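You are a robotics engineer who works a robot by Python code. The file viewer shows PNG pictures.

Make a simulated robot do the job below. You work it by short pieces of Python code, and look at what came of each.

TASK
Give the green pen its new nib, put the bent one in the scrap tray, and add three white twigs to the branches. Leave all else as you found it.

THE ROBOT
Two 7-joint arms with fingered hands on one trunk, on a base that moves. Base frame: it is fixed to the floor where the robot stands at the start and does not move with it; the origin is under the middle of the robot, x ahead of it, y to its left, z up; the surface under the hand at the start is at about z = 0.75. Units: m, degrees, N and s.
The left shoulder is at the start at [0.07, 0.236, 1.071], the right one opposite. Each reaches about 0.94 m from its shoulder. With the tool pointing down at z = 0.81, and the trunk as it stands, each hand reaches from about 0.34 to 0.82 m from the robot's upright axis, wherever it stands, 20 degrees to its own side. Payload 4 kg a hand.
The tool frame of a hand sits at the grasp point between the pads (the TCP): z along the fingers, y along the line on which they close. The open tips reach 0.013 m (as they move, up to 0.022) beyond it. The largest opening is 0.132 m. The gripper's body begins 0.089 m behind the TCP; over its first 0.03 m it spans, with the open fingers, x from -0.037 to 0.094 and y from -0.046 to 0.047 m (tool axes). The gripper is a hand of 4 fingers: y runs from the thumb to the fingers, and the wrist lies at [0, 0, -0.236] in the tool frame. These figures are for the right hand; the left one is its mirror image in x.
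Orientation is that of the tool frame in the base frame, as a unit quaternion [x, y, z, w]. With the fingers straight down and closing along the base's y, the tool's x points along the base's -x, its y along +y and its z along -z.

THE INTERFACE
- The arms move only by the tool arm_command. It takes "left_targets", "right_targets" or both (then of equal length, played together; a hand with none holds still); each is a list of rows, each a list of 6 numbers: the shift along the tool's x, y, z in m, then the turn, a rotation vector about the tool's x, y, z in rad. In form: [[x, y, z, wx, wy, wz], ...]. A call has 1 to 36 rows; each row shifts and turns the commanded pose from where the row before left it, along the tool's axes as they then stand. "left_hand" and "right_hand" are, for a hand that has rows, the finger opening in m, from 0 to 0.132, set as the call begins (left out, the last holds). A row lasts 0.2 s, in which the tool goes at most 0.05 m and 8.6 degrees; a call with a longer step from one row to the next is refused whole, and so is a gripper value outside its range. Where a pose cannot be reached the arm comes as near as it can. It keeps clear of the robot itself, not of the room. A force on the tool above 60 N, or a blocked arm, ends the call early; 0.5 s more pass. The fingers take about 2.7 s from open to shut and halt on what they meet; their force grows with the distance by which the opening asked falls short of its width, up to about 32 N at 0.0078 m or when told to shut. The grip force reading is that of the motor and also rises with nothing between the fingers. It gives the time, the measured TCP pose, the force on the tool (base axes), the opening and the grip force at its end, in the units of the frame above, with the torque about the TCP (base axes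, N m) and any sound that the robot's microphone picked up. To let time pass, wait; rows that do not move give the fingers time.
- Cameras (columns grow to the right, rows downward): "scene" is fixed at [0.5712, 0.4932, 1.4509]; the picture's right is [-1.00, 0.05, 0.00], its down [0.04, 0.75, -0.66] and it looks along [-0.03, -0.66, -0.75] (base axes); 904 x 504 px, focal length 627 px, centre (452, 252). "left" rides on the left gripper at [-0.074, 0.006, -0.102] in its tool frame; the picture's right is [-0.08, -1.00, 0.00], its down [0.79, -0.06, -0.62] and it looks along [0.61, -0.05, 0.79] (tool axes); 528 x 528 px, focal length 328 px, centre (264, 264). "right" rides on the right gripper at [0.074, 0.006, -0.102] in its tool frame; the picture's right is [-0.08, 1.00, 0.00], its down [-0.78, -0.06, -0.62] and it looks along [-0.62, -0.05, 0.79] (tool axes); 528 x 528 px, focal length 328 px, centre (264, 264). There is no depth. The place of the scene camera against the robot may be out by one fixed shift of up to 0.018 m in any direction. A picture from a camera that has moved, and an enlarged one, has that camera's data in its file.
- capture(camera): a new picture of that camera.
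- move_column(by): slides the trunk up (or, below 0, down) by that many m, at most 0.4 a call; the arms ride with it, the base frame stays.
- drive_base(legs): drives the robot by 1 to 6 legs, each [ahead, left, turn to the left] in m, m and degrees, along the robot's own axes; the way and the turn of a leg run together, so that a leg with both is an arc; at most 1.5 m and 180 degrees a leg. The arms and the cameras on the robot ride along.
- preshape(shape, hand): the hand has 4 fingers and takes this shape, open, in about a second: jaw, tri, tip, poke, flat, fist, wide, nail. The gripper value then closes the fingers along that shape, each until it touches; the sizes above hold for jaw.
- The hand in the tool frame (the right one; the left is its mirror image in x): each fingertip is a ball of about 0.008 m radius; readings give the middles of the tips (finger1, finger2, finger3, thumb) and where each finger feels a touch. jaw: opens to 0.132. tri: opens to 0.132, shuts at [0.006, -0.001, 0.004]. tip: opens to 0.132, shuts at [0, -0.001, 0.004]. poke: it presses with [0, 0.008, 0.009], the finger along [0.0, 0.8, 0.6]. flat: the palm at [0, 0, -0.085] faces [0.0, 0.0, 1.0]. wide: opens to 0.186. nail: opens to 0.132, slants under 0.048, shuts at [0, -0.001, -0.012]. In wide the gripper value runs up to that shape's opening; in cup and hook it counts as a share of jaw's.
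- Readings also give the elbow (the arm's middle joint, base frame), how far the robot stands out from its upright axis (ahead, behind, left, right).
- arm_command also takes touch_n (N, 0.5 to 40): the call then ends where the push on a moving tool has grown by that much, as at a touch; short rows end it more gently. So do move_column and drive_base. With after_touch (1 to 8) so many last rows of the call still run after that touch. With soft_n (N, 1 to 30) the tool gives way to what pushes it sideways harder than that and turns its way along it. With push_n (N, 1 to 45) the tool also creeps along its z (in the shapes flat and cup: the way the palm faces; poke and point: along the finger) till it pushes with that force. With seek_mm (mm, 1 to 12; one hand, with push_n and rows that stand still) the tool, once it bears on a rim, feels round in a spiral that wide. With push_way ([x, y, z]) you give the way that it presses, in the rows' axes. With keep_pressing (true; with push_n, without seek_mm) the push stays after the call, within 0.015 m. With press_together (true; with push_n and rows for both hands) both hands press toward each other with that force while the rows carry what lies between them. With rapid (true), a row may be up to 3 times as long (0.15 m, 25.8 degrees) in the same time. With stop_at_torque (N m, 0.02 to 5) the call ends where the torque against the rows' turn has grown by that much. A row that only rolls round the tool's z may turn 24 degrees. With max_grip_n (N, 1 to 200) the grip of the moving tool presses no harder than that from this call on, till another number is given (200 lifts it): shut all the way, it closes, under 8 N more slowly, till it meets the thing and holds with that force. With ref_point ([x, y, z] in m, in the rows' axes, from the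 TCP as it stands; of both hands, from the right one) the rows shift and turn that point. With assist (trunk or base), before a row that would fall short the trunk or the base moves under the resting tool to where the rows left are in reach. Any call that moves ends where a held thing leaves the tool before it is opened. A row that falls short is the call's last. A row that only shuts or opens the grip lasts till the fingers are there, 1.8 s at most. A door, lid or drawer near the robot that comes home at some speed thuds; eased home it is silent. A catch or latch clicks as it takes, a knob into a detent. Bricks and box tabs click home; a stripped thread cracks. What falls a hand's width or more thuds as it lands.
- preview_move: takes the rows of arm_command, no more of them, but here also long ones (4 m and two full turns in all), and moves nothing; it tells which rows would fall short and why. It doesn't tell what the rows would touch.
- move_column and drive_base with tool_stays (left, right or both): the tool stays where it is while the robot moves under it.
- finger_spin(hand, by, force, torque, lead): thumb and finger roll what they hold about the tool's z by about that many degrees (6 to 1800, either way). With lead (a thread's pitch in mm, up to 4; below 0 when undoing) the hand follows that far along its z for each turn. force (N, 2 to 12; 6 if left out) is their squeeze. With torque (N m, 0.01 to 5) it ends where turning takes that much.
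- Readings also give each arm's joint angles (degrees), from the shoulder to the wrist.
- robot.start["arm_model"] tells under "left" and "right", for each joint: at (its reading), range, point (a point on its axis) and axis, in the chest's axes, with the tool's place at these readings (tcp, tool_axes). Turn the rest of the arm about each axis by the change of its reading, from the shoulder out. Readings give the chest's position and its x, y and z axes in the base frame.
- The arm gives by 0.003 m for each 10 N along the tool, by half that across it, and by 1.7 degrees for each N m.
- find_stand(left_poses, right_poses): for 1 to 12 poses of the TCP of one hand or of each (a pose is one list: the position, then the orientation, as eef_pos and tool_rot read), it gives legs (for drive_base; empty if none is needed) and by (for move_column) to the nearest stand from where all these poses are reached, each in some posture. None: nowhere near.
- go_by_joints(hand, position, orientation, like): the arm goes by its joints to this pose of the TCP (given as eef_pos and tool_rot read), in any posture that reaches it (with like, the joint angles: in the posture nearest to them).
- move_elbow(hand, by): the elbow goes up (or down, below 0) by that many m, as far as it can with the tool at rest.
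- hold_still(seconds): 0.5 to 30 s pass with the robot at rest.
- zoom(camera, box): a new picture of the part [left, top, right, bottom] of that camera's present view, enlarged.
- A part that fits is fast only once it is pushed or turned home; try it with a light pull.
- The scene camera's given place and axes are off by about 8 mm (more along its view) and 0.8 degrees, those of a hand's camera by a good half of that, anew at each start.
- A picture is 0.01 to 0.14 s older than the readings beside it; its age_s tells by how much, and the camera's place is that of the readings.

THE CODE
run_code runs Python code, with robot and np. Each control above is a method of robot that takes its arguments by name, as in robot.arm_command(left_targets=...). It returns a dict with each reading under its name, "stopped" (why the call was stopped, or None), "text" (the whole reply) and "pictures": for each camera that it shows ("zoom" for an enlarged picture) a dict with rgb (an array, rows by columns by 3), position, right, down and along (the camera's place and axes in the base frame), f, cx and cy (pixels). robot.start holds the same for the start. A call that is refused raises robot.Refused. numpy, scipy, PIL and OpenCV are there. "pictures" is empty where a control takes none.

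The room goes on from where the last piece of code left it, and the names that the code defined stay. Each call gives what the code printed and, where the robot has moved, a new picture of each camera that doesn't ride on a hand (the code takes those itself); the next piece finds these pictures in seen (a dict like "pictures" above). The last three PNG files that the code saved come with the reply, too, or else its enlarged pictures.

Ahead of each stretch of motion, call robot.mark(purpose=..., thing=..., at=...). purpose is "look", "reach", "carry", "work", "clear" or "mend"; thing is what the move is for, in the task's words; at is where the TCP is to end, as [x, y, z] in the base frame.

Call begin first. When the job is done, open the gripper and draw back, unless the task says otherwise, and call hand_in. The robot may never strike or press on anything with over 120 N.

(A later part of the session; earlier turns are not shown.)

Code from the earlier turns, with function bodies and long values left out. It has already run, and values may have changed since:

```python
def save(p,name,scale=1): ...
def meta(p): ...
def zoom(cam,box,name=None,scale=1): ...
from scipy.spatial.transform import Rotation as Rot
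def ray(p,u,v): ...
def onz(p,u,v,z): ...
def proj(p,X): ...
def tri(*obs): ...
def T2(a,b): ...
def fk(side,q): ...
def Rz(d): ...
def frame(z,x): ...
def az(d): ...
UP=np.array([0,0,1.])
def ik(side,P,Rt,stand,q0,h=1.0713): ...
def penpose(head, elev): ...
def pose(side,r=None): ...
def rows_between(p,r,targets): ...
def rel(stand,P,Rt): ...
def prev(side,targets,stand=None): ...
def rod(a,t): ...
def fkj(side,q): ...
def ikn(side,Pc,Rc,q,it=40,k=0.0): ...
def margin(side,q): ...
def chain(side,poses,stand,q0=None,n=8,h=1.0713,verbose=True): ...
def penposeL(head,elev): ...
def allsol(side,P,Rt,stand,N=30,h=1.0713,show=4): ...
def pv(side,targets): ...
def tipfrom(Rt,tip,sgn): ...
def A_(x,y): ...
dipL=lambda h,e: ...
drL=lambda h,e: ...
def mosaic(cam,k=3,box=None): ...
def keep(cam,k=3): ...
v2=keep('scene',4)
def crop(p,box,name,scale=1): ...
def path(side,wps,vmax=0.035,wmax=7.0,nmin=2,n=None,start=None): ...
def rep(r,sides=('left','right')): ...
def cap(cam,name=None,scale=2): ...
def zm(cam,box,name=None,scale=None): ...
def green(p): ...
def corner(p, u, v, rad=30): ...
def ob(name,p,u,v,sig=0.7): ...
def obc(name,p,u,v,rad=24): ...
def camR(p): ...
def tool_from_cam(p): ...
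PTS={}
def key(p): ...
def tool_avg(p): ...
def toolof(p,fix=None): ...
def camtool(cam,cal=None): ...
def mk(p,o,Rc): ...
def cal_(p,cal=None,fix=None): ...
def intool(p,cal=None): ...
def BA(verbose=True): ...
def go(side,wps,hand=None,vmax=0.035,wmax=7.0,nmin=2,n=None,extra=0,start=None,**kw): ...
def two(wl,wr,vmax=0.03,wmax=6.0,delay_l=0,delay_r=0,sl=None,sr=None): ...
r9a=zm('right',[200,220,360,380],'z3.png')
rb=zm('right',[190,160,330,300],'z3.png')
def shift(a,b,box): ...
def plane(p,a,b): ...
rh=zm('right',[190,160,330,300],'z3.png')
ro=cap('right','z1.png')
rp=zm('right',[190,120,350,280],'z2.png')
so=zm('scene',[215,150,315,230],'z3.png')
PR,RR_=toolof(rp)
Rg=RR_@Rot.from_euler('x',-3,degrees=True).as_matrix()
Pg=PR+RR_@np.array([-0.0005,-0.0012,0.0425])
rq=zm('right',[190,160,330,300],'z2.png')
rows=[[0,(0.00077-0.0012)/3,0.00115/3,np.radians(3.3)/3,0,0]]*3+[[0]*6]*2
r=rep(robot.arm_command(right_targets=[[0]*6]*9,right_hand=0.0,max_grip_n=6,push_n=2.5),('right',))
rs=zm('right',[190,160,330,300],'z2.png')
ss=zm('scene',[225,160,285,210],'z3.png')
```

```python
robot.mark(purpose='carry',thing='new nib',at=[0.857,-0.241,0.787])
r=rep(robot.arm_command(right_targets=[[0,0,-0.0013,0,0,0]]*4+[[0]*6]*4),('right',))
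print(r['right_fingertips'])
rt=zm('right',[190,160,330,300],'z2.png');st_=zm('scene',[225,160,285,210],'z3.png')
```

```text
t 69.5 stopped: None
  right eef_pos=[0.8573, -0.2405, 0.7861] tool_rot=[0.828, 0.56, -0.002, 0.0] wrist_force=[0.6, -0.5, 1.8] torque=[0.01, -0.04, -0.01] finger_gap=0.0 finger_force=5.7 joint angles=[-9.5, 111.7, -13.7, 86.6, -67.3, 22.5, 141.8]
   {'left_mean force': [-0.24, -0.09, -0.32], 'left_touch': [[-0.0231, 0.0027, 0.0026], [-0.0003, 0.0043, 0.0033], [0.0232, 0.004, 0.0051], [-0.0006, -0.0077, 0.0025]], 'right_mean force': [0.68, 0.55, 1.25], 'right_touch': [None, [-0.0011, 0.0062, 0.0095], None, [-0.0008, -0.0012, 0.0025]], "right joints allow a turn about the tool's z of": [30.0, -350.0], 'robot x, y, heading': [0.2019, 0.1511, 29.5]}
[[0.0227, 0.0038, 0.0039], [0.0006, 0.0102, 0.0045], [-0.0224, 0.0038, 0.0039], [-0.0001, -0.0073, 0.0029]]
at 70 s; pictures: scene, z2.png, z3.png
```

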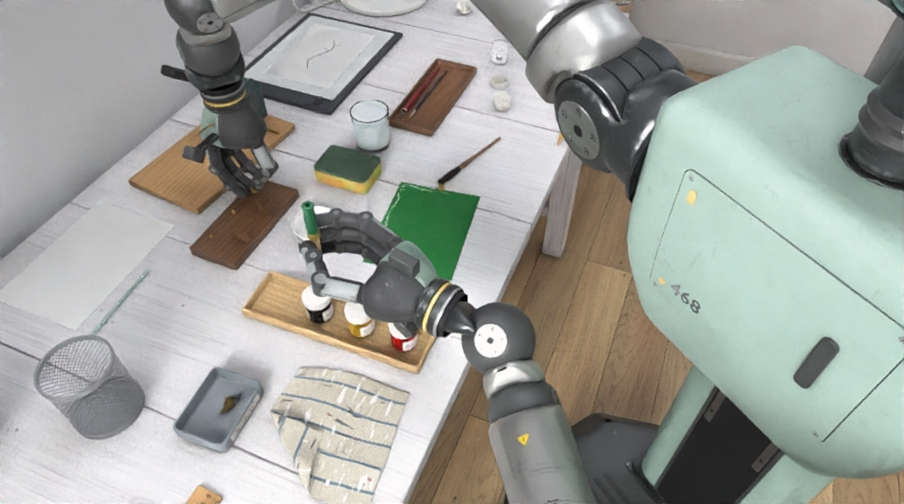

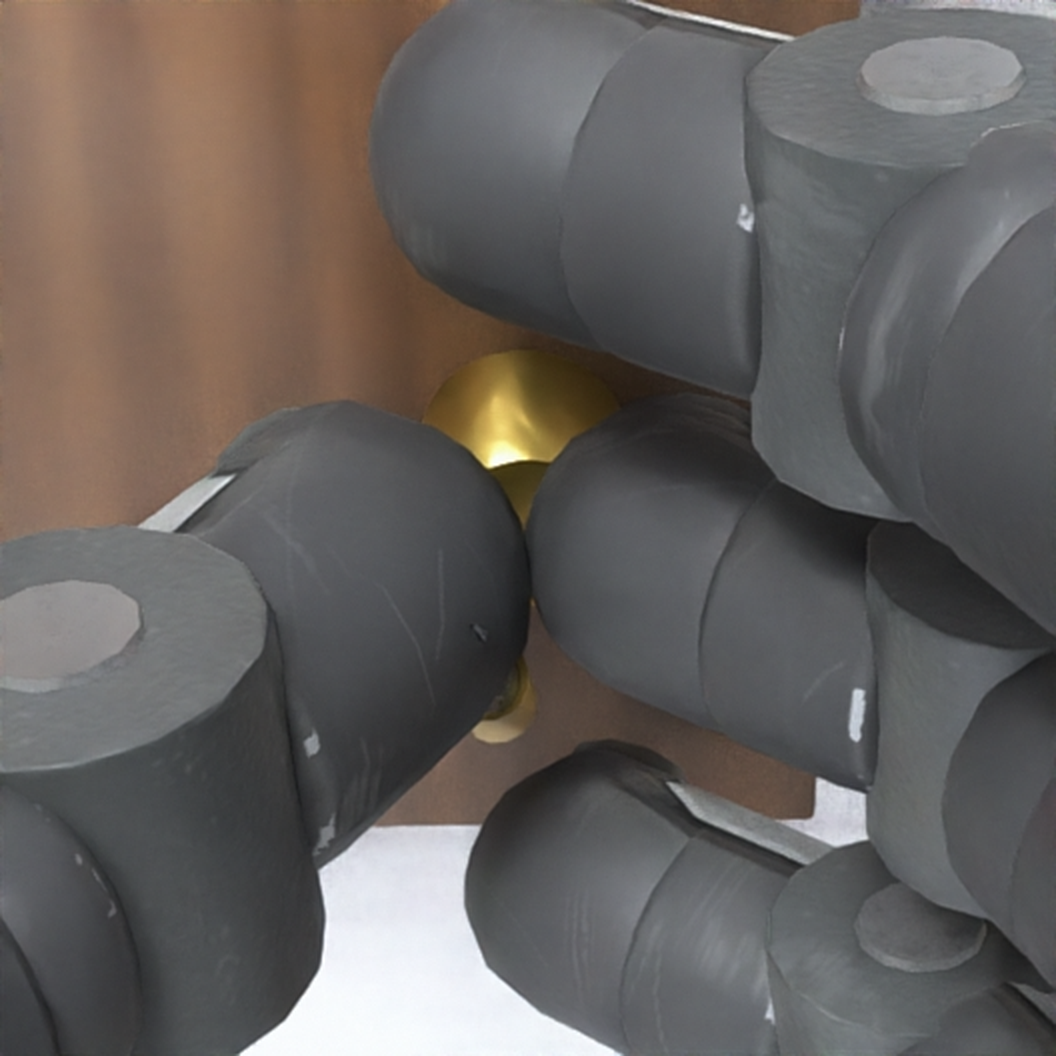

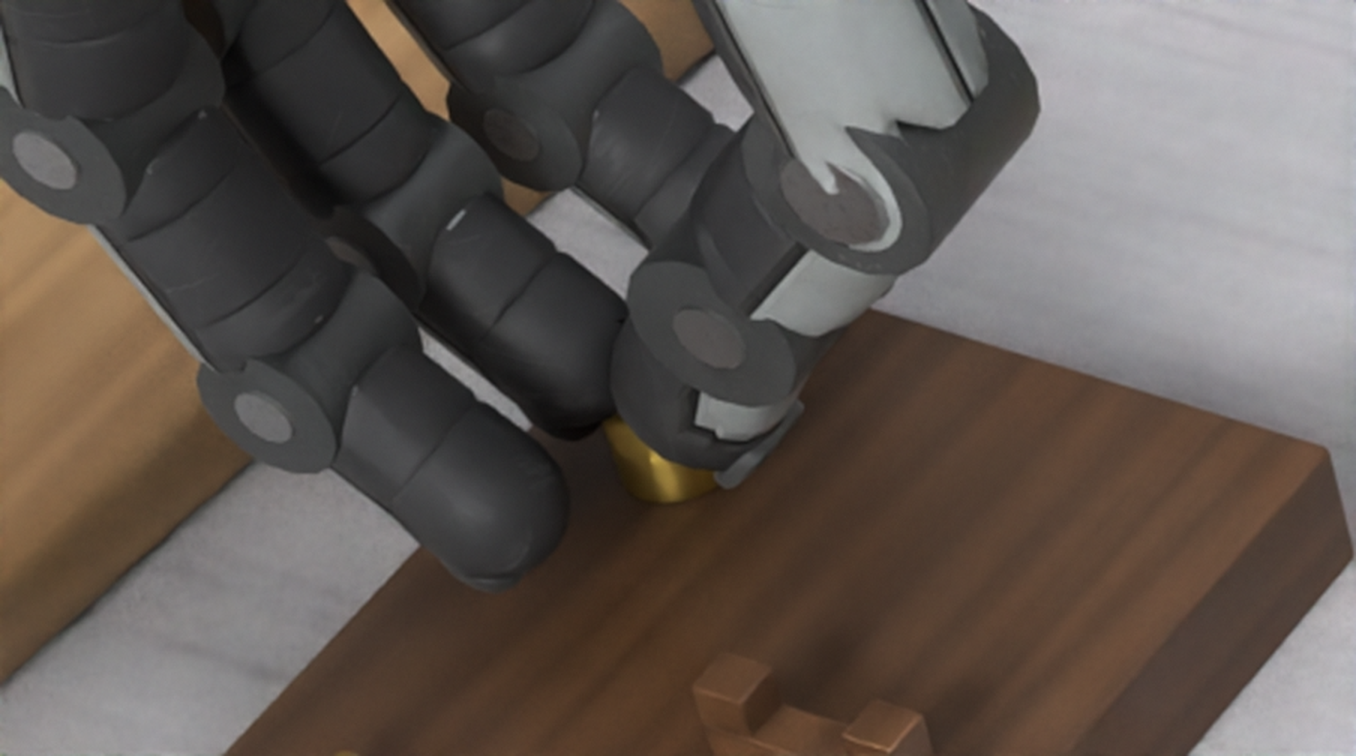

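```python
robot.mark(purpose='mend',thing='new nib',at=[0.857,-0.241,0.803])
r=rep(robot.arm_command(right_targets=[[0]*6]*3+[[0,0,-0.004,0,0,0],[0,0,-0.008,0,0,0],[0,0,-0.005,0,0,0]],right_hand=0.028),('right',))
r=rep(robot.preshape(shape='nail',hand='right'),('right',))
print(r['right_fingertips'])
ru=zm('right',[190,140,330,280],'z2.png');su=zm('scene',[232,172,277,200],'z3.png');rv=cap('right','z1.png')
```

```text
t 72.3 stopped: None
  right eef_pos=[0.8568, -0.2408, 0.8034] tool_rot=[0.828, 0.56, -0.002, 0.0] wrist_force=[-0.2, 0.9, 0.4] torque=[0.01, -0.02, 0.0] finger_gap=0.0268 finger_force=0.1 joint angles=[-7.9, 113.0, -13.8, 86.8, -68.9, 23.7, 141.4]
   {'left_touch': [[-0.0228, 0.0033, 0.0025], [0.0007, 0.004, 0.0027], [0.0232, 0.0037, 0.0055], [0.0006, -0.0067, 0.0028]], "right joints allow a turn about the tool's z of": [30.0, -350.0], 'robot x, y, heading': [0.2018, 0.1511, 29.5]}
t 73.2 stopped: None
  right eef_pos=[0.8567, -0.2409, 0.8031] tool_rot=[0.828, 0.56, -0.002, 0.0] wrist_force=[0.8, 0.1, -0.5] torque=[-0.01, 0.02, 0.01] finger_gap=0.1313 finger_force=0.1 joint angles=[-7.9, 113.0, -13.8, 86.7, -68.9, 23.7, 141.4]
   {'left_touch': [[-0.0221, 0.0026, 0.0022], [0.0001, 0.0032, 0.0032], [0.0233, 0.004, 0.0046], [-0.0005, -0.0076, 0.0027]], 'robot x, y, heading': [0.2018, 0.1511, 29.5]}
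[[0.023, 0.1001, -0.0102], [-0.0004, 0.0732, 0.0051], [-0.0231, 0.0997, -0.0103], [0.0002, -0.0738, 0.0047]]
at 73 s; pictures: scene, z2.png, z3.png, z1.png
```

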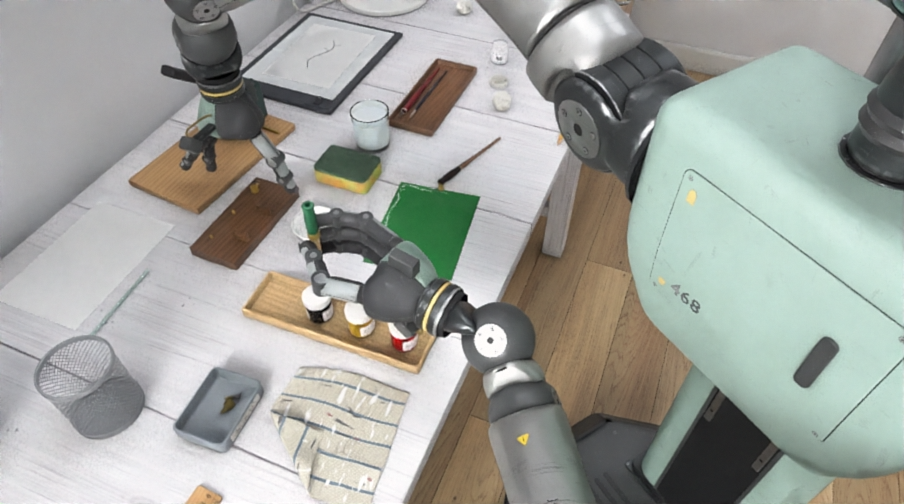

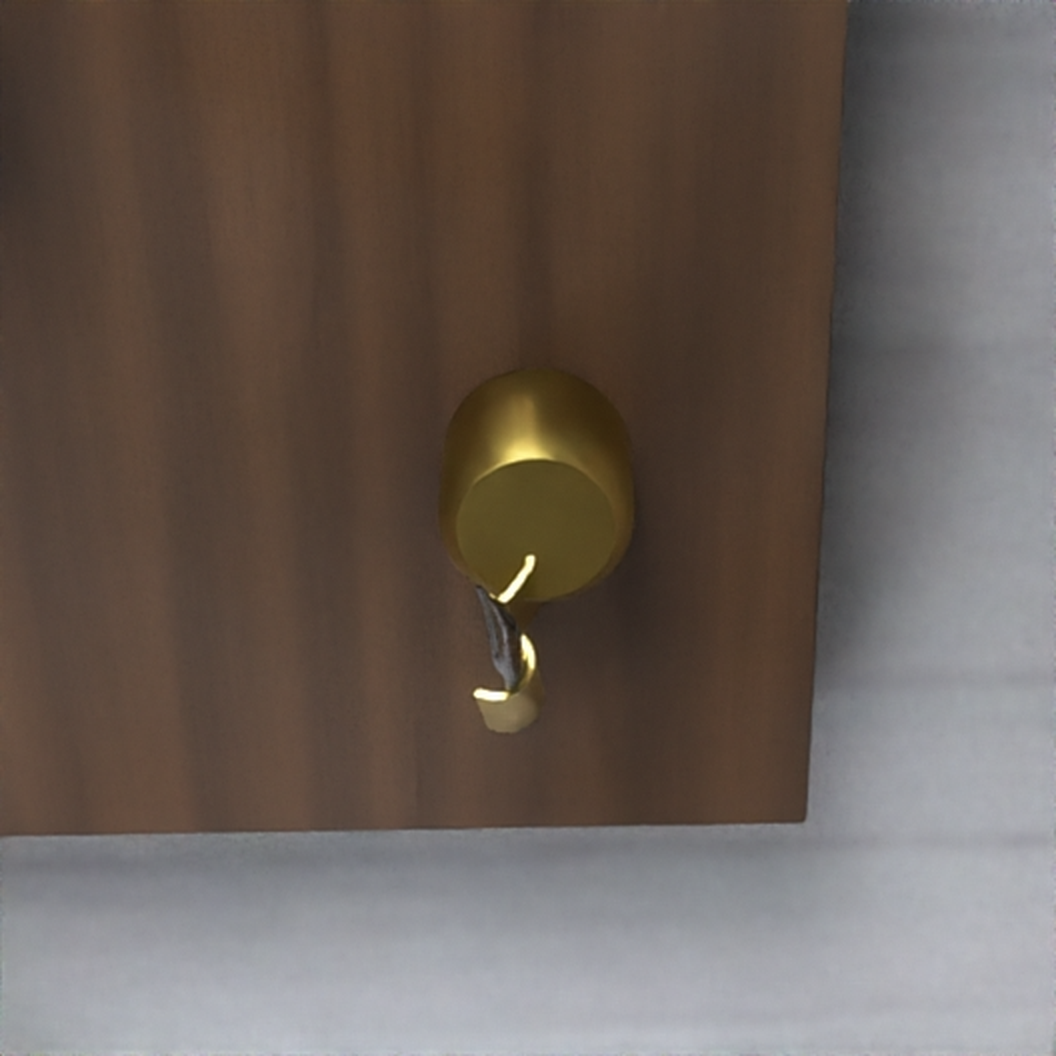

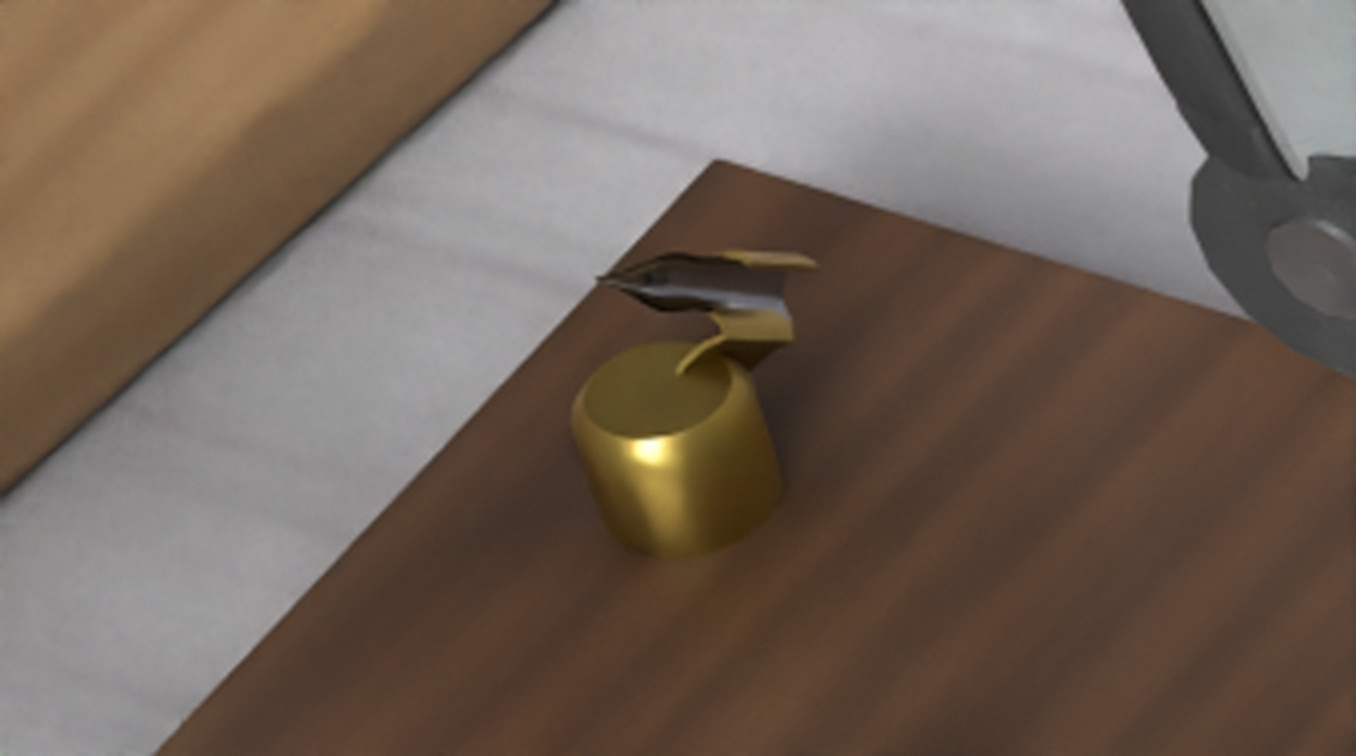

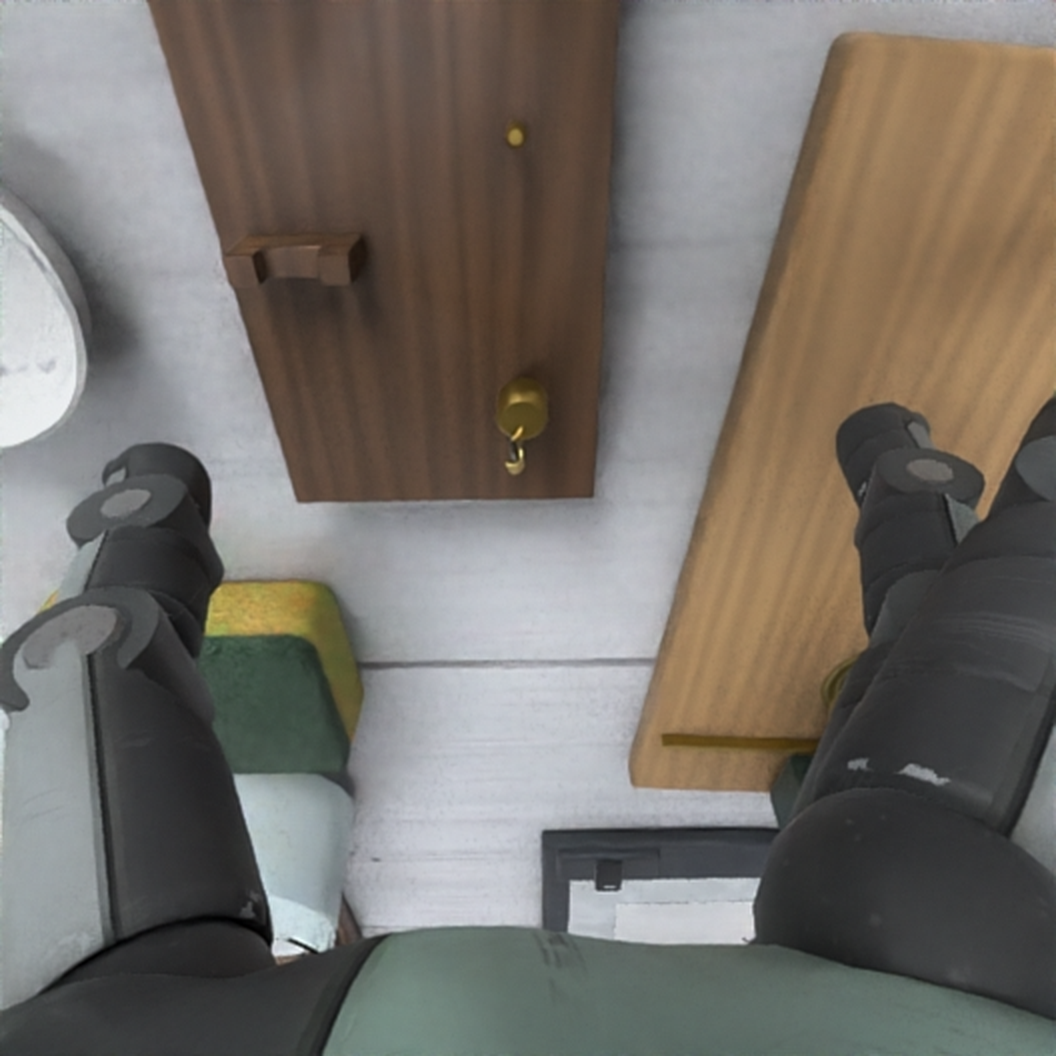

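```python
c=cal_(ss);b=onz(c,1352/1.5,556/1.5,0.750);o,d=ray(c,1326/1.5,449/1.5)
t=np.linalg.lstsq(d[:2,None],(b-o)[:2],rcond=None)[0][0];print('board top by its edge',b,o+d*t)
for nm,p,u,v in(('rq',rq,508,562),('rs',rs,533,581),('ru',ru,536,531)):print(nm,toolof(p)[0])
ob('B2',ru,806/2,822/2,0.7);ob('B2',rt,813/2,819/2,1.2);ob('B1',rv,297/2,502/2,0.6);ob('peg',rv,515/2,137/2,0.6);ob('ntop',rq,508/2,562/2,1)
ob('B2',su,718/1.5,158/1.5,2);ob('B1',ss,1326/1.5,449/1.5,1.5)
ob('n2top',ru,536/2,531/2,1);ob('n2top',su,655/1.5,390/1.5,2.5);ob('n2tip',ru,476/2,585/2,1.5);ob('n2tip',su,595/1.5,279/1.5,2.5)
BA()
for p in(rq,ru):
    PR,RR_=toolof(p)
    for n in('ntop','n2top','n2tip','B1','B2'):print(n,PTS[n],RR_.T@(PTS[n]-PR)*1000)
PR,RR_=toolof(rs);c=cal_(ss)
for t in [[0.023,0.0055,0.0039],[-0.0002,0.0136,0.0051],[0.0004,-0.0105,0.0032]]:print(proj(c,PR+RR_@np.array(t))*1.5)
print('press base',tri((cal_(rv),838/2,36/2),(cal_(v2),397*2,414*2)))
```

```text
board top by its edge [ 0.7894 -0.243   0.75  ] [ 0.7894 -0.243   0.7654]
rq [ 0.8574 -0.241   0.7821]
rs [ 0.8568 -0.2408  0.7806]
ru [ 0.8564 -0.2405  0.802 ]
cost 28.4 n 71 table z 0.7505
left [ 2.7  0.7 -2.8] [ 0.02 -0.44  0.03]
right [-2.6  2.3 -2.6] [-0.23  0.22 -0.18]
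scene [ 3.6 12.1 -6.2] [ 0.59 -0.23 -0.56]
left [-0.4  0.4  0.6] [-0.  0. -0.]
left [-0.3  0.2  0.3] [0.   0.01 0.01]
left [-0.1 -1.2 -0.3] [-0.   -0.02  0.03]
left [-0.2  0.5  0.3] [0.   0.   0.01]
left [-0.4 -0.2  0.1] [0.   0.01 0.01]
left [ 0.1 -0.8 -1.1] [-0.01 -0.01 -0.05]
right [0.  0.4 0.2] [-0.   -0.04 -0.04]
right [-0.1  0.1 -0. ] [-0.01  0.04  0.07]
right [ 0.8 -0.   0.3] [ 0. -0.  0.]
right [ 0.2 -0.   0.1] [-0.  0.  0.]
right [ 0.2  0.3 -0.2] [-0.  0. -0.]
right [ 0.3  0.1 -0.1] [-0.  0. -0.]
right [-0.1 -0.3 -0.3] [ 0.   -0.01 -0.  ]
right [ 0.2  0.3 -0.1] [ 0.01 -0.   -0.04]
bad []
tobs [ 0.4 -0.3  0.4  0.   0.4 -0.1  1.  -0.1  0.3  0.2  0.3 -0.4  0.3  0.2 -1.   0.7]
ntop [ 0.8575 -0.2425  0.775 ] [-1.5877  0.1708  6.9772]
n2top [ 0.857  -0.2431  0.7748] [-2.3559 -0.0572  7.17  ]
n2tip [ 0.8565 -0.2372  0.7897] [ 2.8788 -1.9219 -7.9024]
B1 [ 0.7895 -0.2437  0.7649] [-27.9101 -63.0506  13.6228]
B2 [ 0.8611 -0.2774  0.7646] [-32.6804  15.8626  18.3957]
ntop [ 0.8575 -0.2425  0.775 ] [-1.0161  1.7562 26.7911]
n2top [ 0.857  -0.2431  0.7748] [-1.785   1.5409 26.9952]
n2tip [ 0.8565 -0.2372  0.7897] [ 3.4729 -1.1921 12.064 ]
B1 [ 0.7895 -0.2437  0.7649] [-27.4515 -60.9409  36.9992]
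B2 [ 0.8611 -0.2774  0.7646] [-32.1034  18.1232  37.235 ]
[484.6948 530.7641]
[541.3857 378.0756]
[735.8362 421.262 ]
press base (array([ 0.9352, -0.2037,  0.7704]), [0.0002, 0.0002])
at 73 s; pictures: none, as the robot has not moved
```

```python
PR,RR_=toolof(ru)
Rg=RR_@Rot.from_euler('x',-4,degrees=True).as_matrix()
# cap's upper part to lie at tool (-0.0003,-0.002,-0.0115) once the nails touch
Cp=PTS['n2top']-UP*0.001;Pg=Cp-Rg@np.array([-0.0003,-0.002,-0.0115]);print(Pg,RR_.T@(Pg-PR))
robot.mark(purpose='reach',thing='new nib',at=list(map(float,Pg)))
a=path('right',[(np.r_[Pg[:2],PR[2]-0.003],Rg)],n=11,start=(PR,RR_))
b=path('right',[(Pg+UP*0.005,Rg)],vmax=0.010,start=(np.r_[Pg[:2],PR[2]-0.003],Rg))
r=rep(robot.arm_command(right_targets=a+b,right_hand=0.022),('right',))
print(r['right_fingertips'])
rw=zm('right',[190,180,330,320],'z2.png');sw_=zm('scene',[170,120,300,220],'z3.png')
```

```text
[ 0.8597 -0.2439  0.7624] [-0.0015  0.0043  0.0393]
t 77.3 stopped: None
  right eef_pos=[0.8614, -0.2444, 0.7682] tool_rot=[0.828, 0.559, 0.018, 0.028] wrist_force=[0.5, -0.7, 0.1] torque=[-0.01, 0.0, -0.01] finger_gap=0.0222 finger_force=0.1 joint angles=[-4.0, 109.0, -18.2, 89.7, -65.1, 15.8, 143.2]
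   {'left_touch': [[-0.0231, 0.0033, 0.0032], [0.0005, 0.0036, 0.0038], [0.0237, 0.004, 0.005], [-0.0002, -0.0068, 0.0033]], "right joints allow a turn about the tool's z of": [30.0, -350.0], 'robot x, y, heading': [0.2018, 0.1511, 29.5]}
[[0.0231, 0.1031, -0.0126], [0.0002, 0.0187, -0.0107], [-0.0235, 0.103, -0.013], [0.0005, -0.0207, -0.0115]]
at 77 s; pictures: scene, z2.png, z3.png
```

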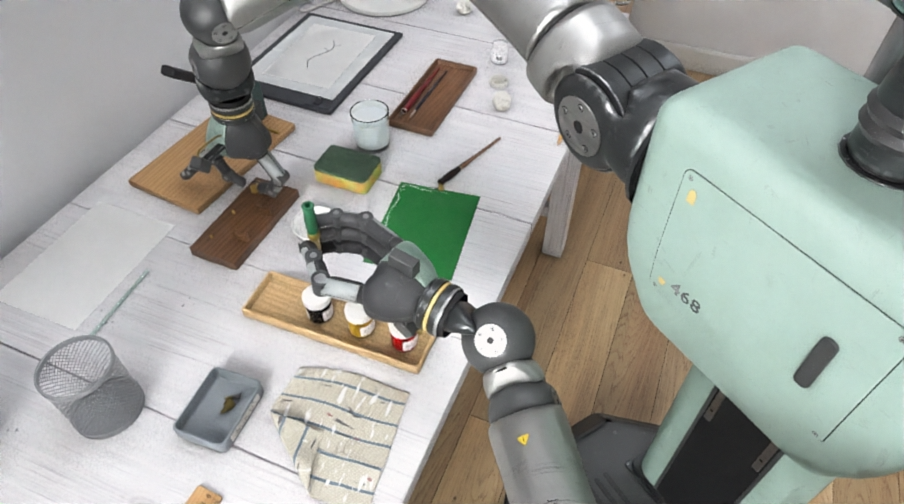

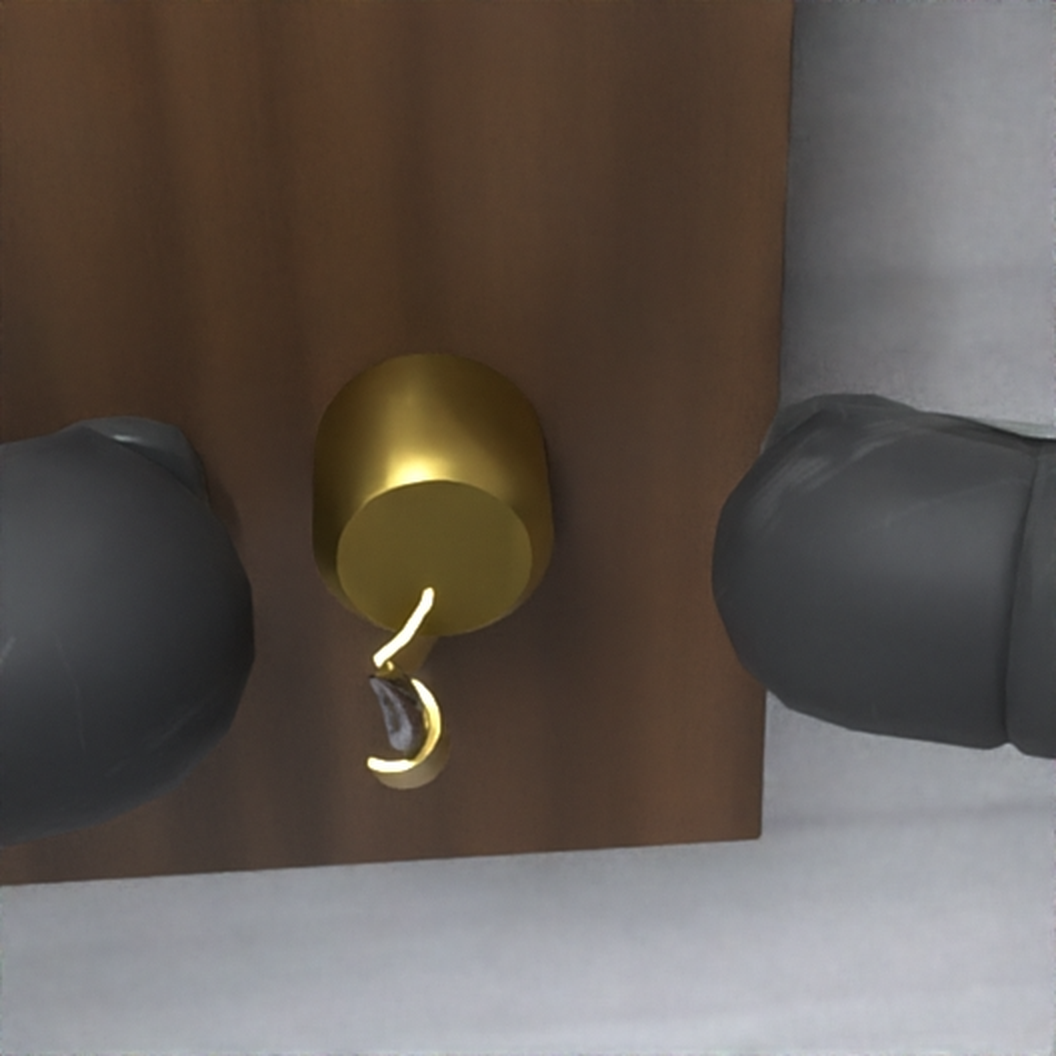

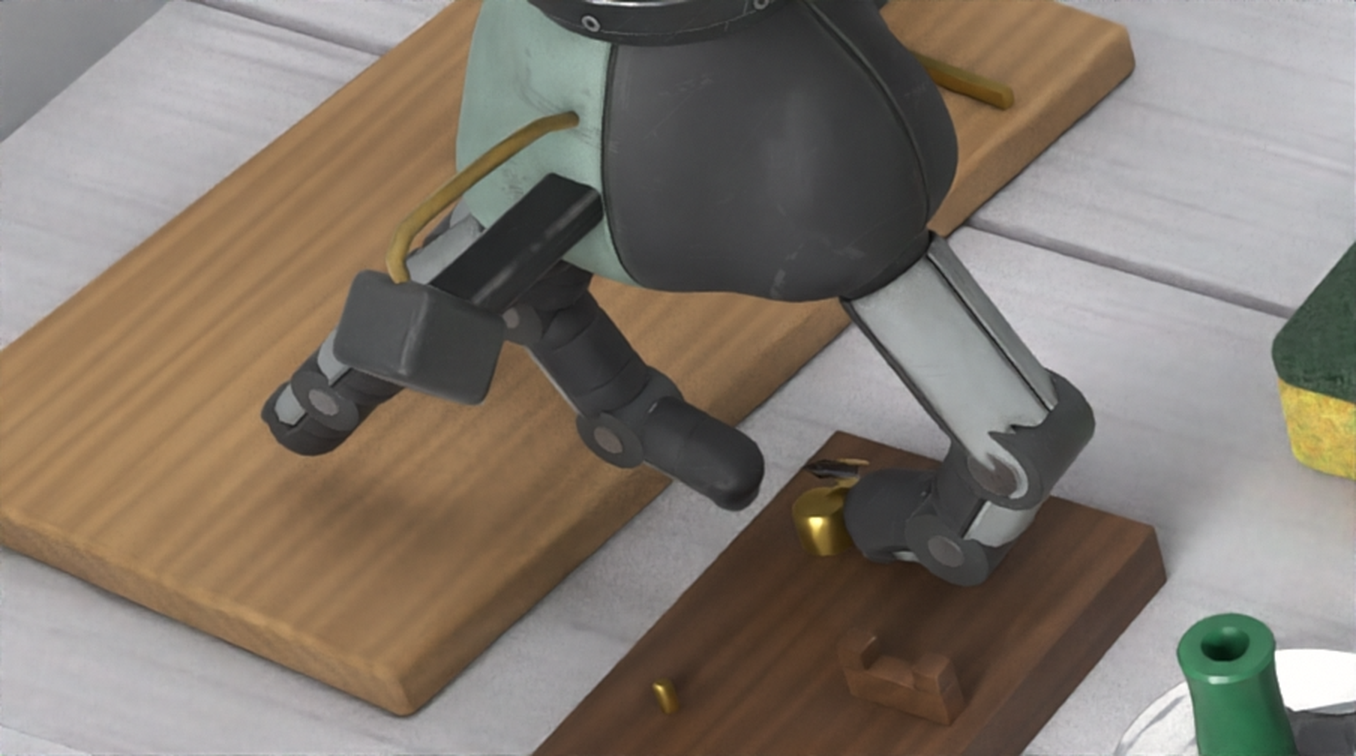

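```python
r=rep(robot.arm_command(right_targets=[[0,-0.0012,0.0012,0,0,0]]*2+[[0]*6]*5,push_n=3),('right',))
print(r['right_fingertips'])
rx=zm('right',[190,180,330,320],'z2.png');sx=zm('scene',[225,160,285,210],'z3.png')
o,d=ray(intool(rx),433/2,600/2)
ob('n2top',rw,434/2,557/2,1);ob('B2',rw,761/2,837/2,1)
```

```text
t 78.9 stopped: None
  right eef_pos=[0.8595, -0.2414, 0.7634] tool_rot=[0.828, 0.559, 0.019, 0.028] wrist_force=[-0.9, 0.8, 3.0] torque=[0.02, 0.07, 0.0] finger_gap=0.0224 finger_force=0.1 joint angles=[-3.7, 108.6, -18.7, 90.0, -64.9, 15.4, 143.4]
   {'left_mean force': [0.07, -0.06, -0.23], 'left_touch': [[-0.0232, 0.0032, 0.0028], [0.0006, 0.0049, 0.0032], [0.0232, 0.0047, 0.0045], [-0.0006, -0.0065, 0.0027]], 'right_mean force': [-0.79, 0.26, 3.3], 'right_touch': [None, None, None, [0.0002, -0.0209, -0.004]], "right joints allow a turn about the tool's z of": [30.0, -350.0], 'robot x, y, heading': [0.2018, 0.1511, 29.5]}
[[0.0231, 0.1031, -0.0126], [0.0002, 0.0187, -0.0107], [-0.0235, 0.103, -0.013], [-0.0002, -0.0199, -0.0135]]
at 79 s; pictures: scene, z2.png, z3.png
```

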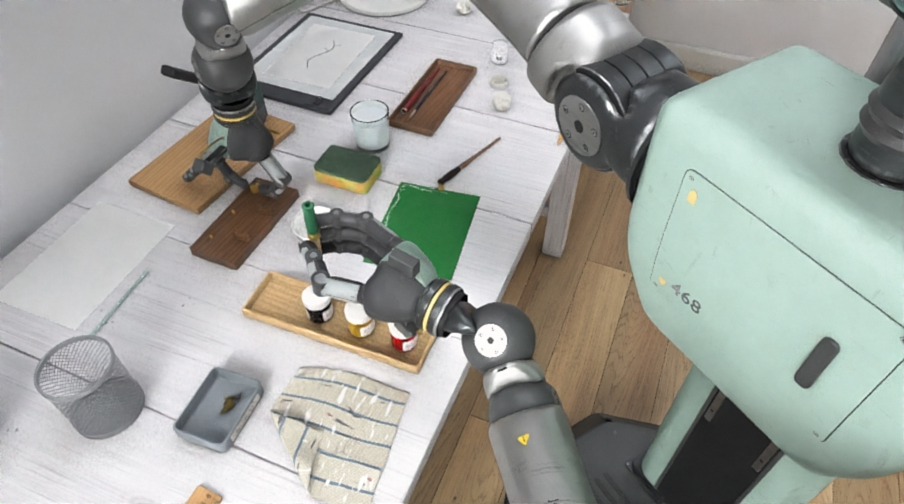

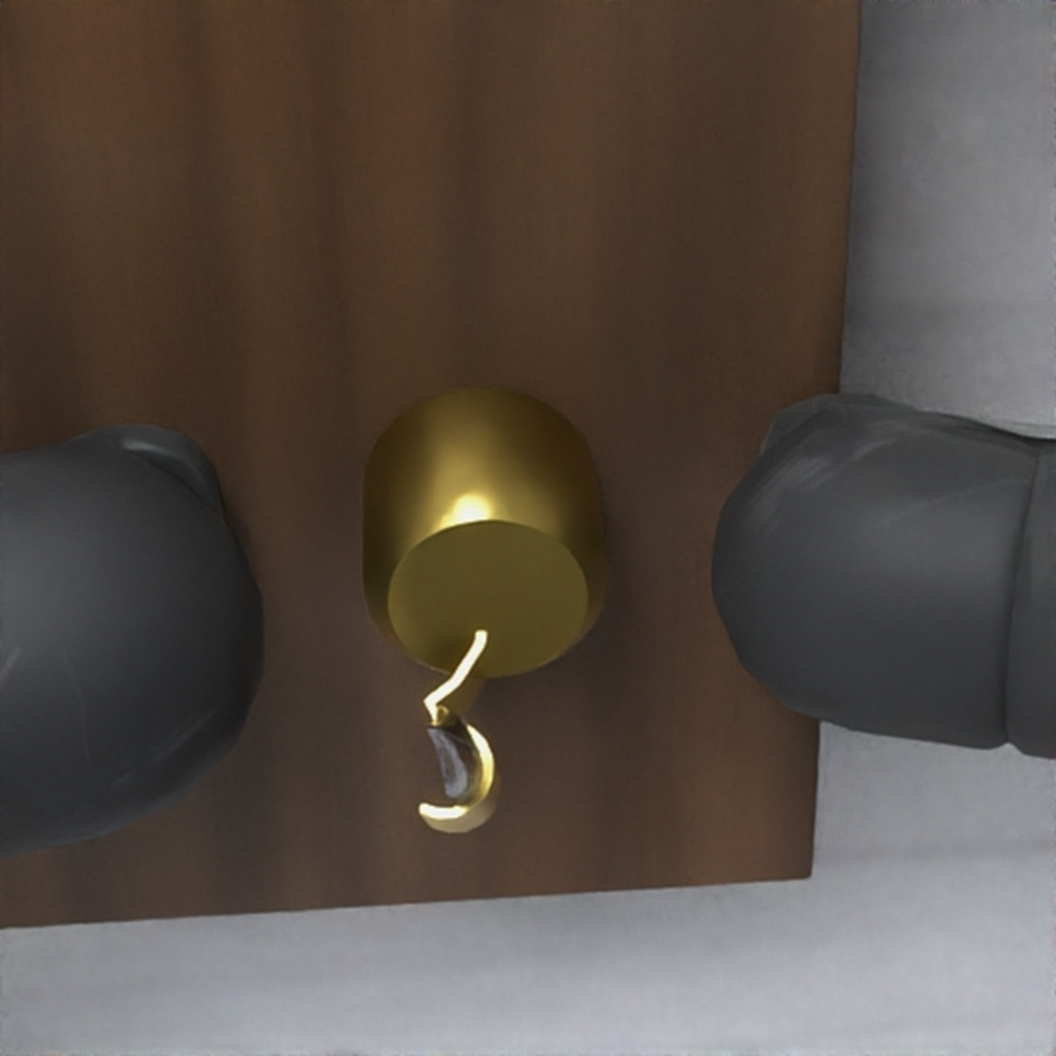

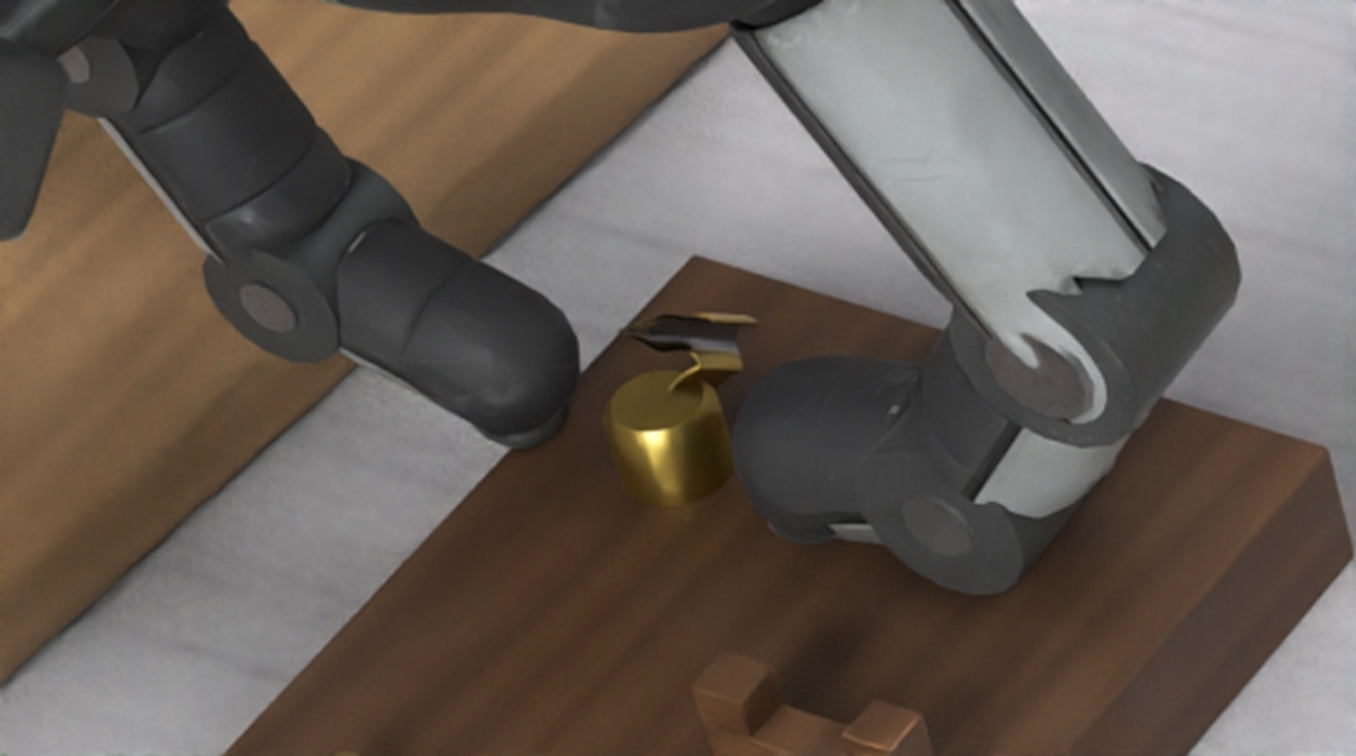

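```python
rows=[[0,0,0.0007/2,np.radians(2)/2,0,0]]*2+[[0]*6]*8
r=rep(robot.arm_command(right_targets=rows,right_hand=0.0,max_grip_n=5,push_n=4),('right',))
print(r['right_fingertips'])
ry=zm('right',[190,180,330,320],'z2.png');sy=zm('scene',[225,160,285,210],'z3.png')
```

```text
t 81.1 stopped: None
  right eef_pos=[0.8598, -0.244, 0.7628] tool_rot=[0.828, 0.56, 0.009, 0.019] wrist_force=[0.8, -1.3, 4.7] torque=[-0.12, -0.31, -0.03] finger_gap=0.0085 finger_force=5.7 joint angles=[-8.1, 108.5, -14.7, 87.7, -66.1, 17.0, 142.4]
   {'left_mean force': [-0.17, -0.01, -0.18], 'left_touch': [[-0.0238, 0.0027, 0.0027], [0.0009, 0.0038, 0.0032], [0.0226, 0.0042, 0.0046], [0.0, -0.0074, 0.003]], 'right_mean force': [0.17, -0.14, 3.34], 'right_touch': [[0.0224, 0.0922, 0.0024], [-0.0007, 0.0046, -0.011], [-0.023, 0.092, 0.0031], [-0.0004, -0.0092, -0.0111]], "right joints allow a turn about the tool's z of": [30.0, -350.0], 'robot x, y, heading': [0.2019, 0.151, 29.5]}
[[0.0229, 0.0919, -0.0046], [-0.0007, 0.0107, -0.0111], [-0.0228, 0.092, -0.004], [0.0, -0.0151, -0.0125]]
at 81 s; pictures: scene, z2.png, z3.png
```

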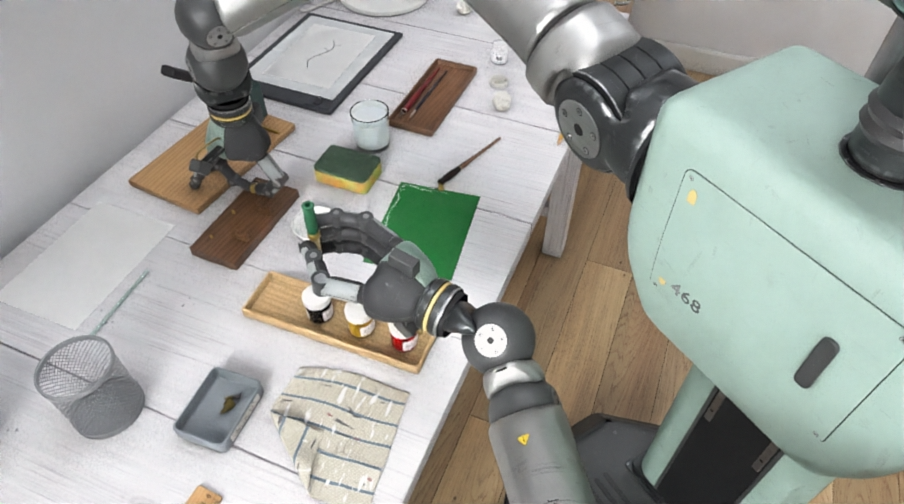

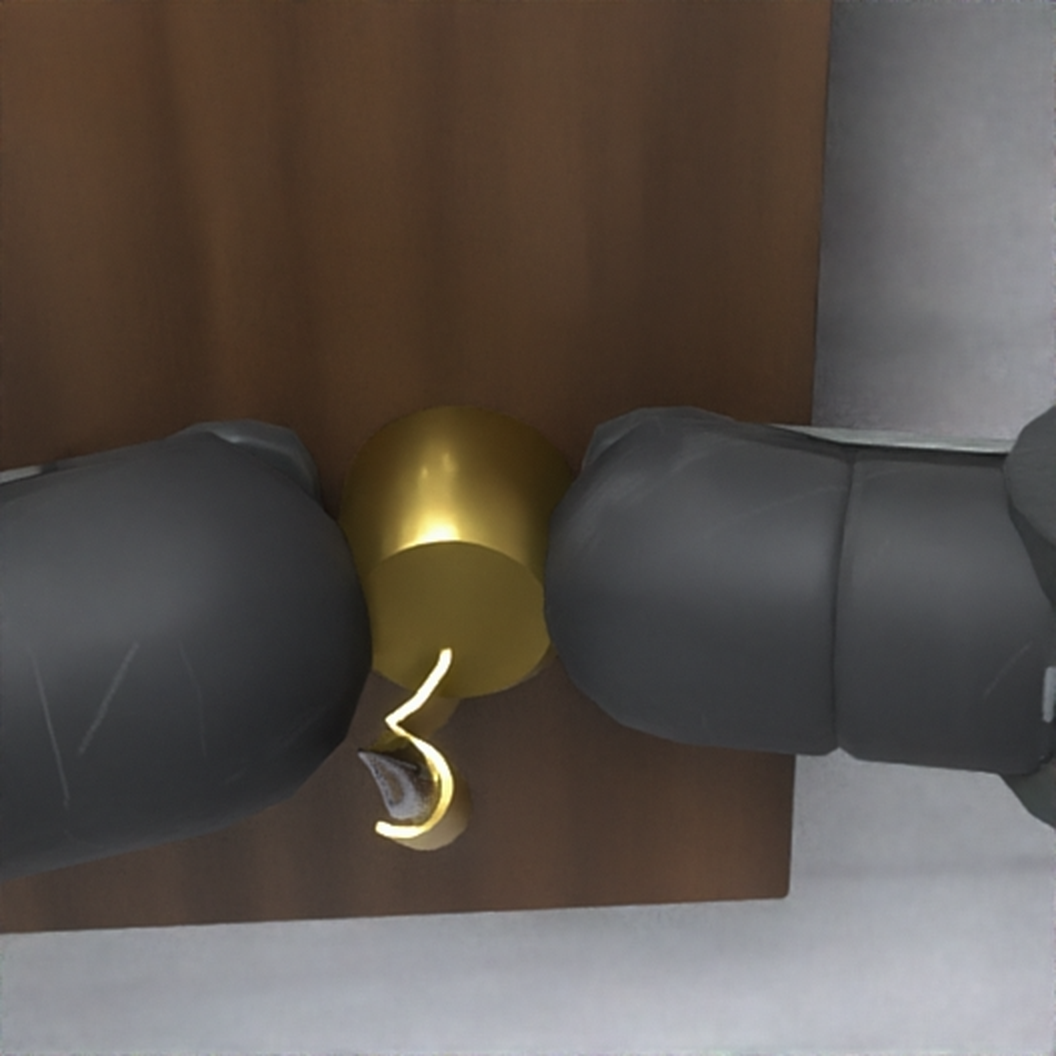

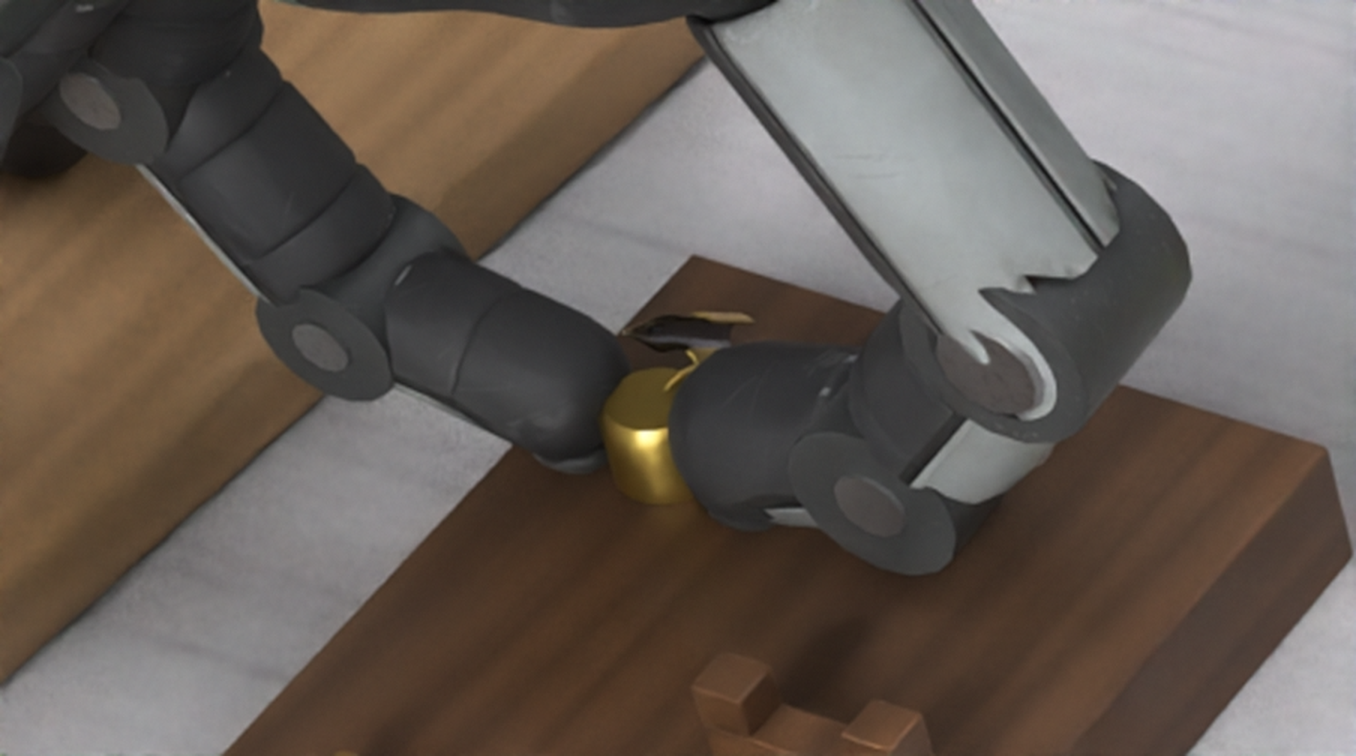

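```python
robot.mark(purpose='carry',thing='new nib',at=[0.859,-0.244,0.768])
PR,RR_=toolof(ry);du=RR_.T@UP
r=rep(robot.arm_command(right_targets=[list(du*0.0016)+[0,0,0]]*4+[[0]*6]*2),('right',))
print(r['right_fingertips'])
rz=zm('right',[190,180,330,320],'z2.png');sz=zm('scene',[225,160,285,210],'z3.png')
```

```text
t 82.6 stopped: None
  right eef_pos=[0.8597, -0.2436, 0.7672] tool_rot=[0.829, 0.559, 0.007, 0.016] wrist_force=[-0.3, -0.3, 1.1] torque=[-0.12, -0.11, 0.02] finger_gap=0.0077 finger_force=5.4 joint angles=[-7.9, 108.9, -14.5, 87.6, -66.8, 17.7, 142.1]
   {'left_mean force': [-0.15, 0.17, -0.72], 'left_touch': [[-0.0227, 0.0027, 0.0035], [0.0002, 0.0041, 0.003], [0.0233, 0.0045, 0.0045], [-0.0001, -0.0065, 0.0031]], 'right_mean force': [1.05, -0.24, 1.33], 'right_touch': [[0.0226, 0.0878, 0.0055], [-0.0003, 0.0034, -0.011], [-0.023, 0.0842, 0.0075], [0.0001, -0.0084, -0.0106]], "right joints allow a turn about the tool's z of": [30.0, -350.0], 'robot x, y, heading': [0.2018, 0.1511, 29.5]}
[[0.0226, 0.0881, -0.0008], [-0.0007, 0.0107, -0.0111], [-0.0235, 0.085, 0.0003], [0.0, -0.0151, -0.0125]]
at 83 s; pictures: scene, z2.png, z3.png
```

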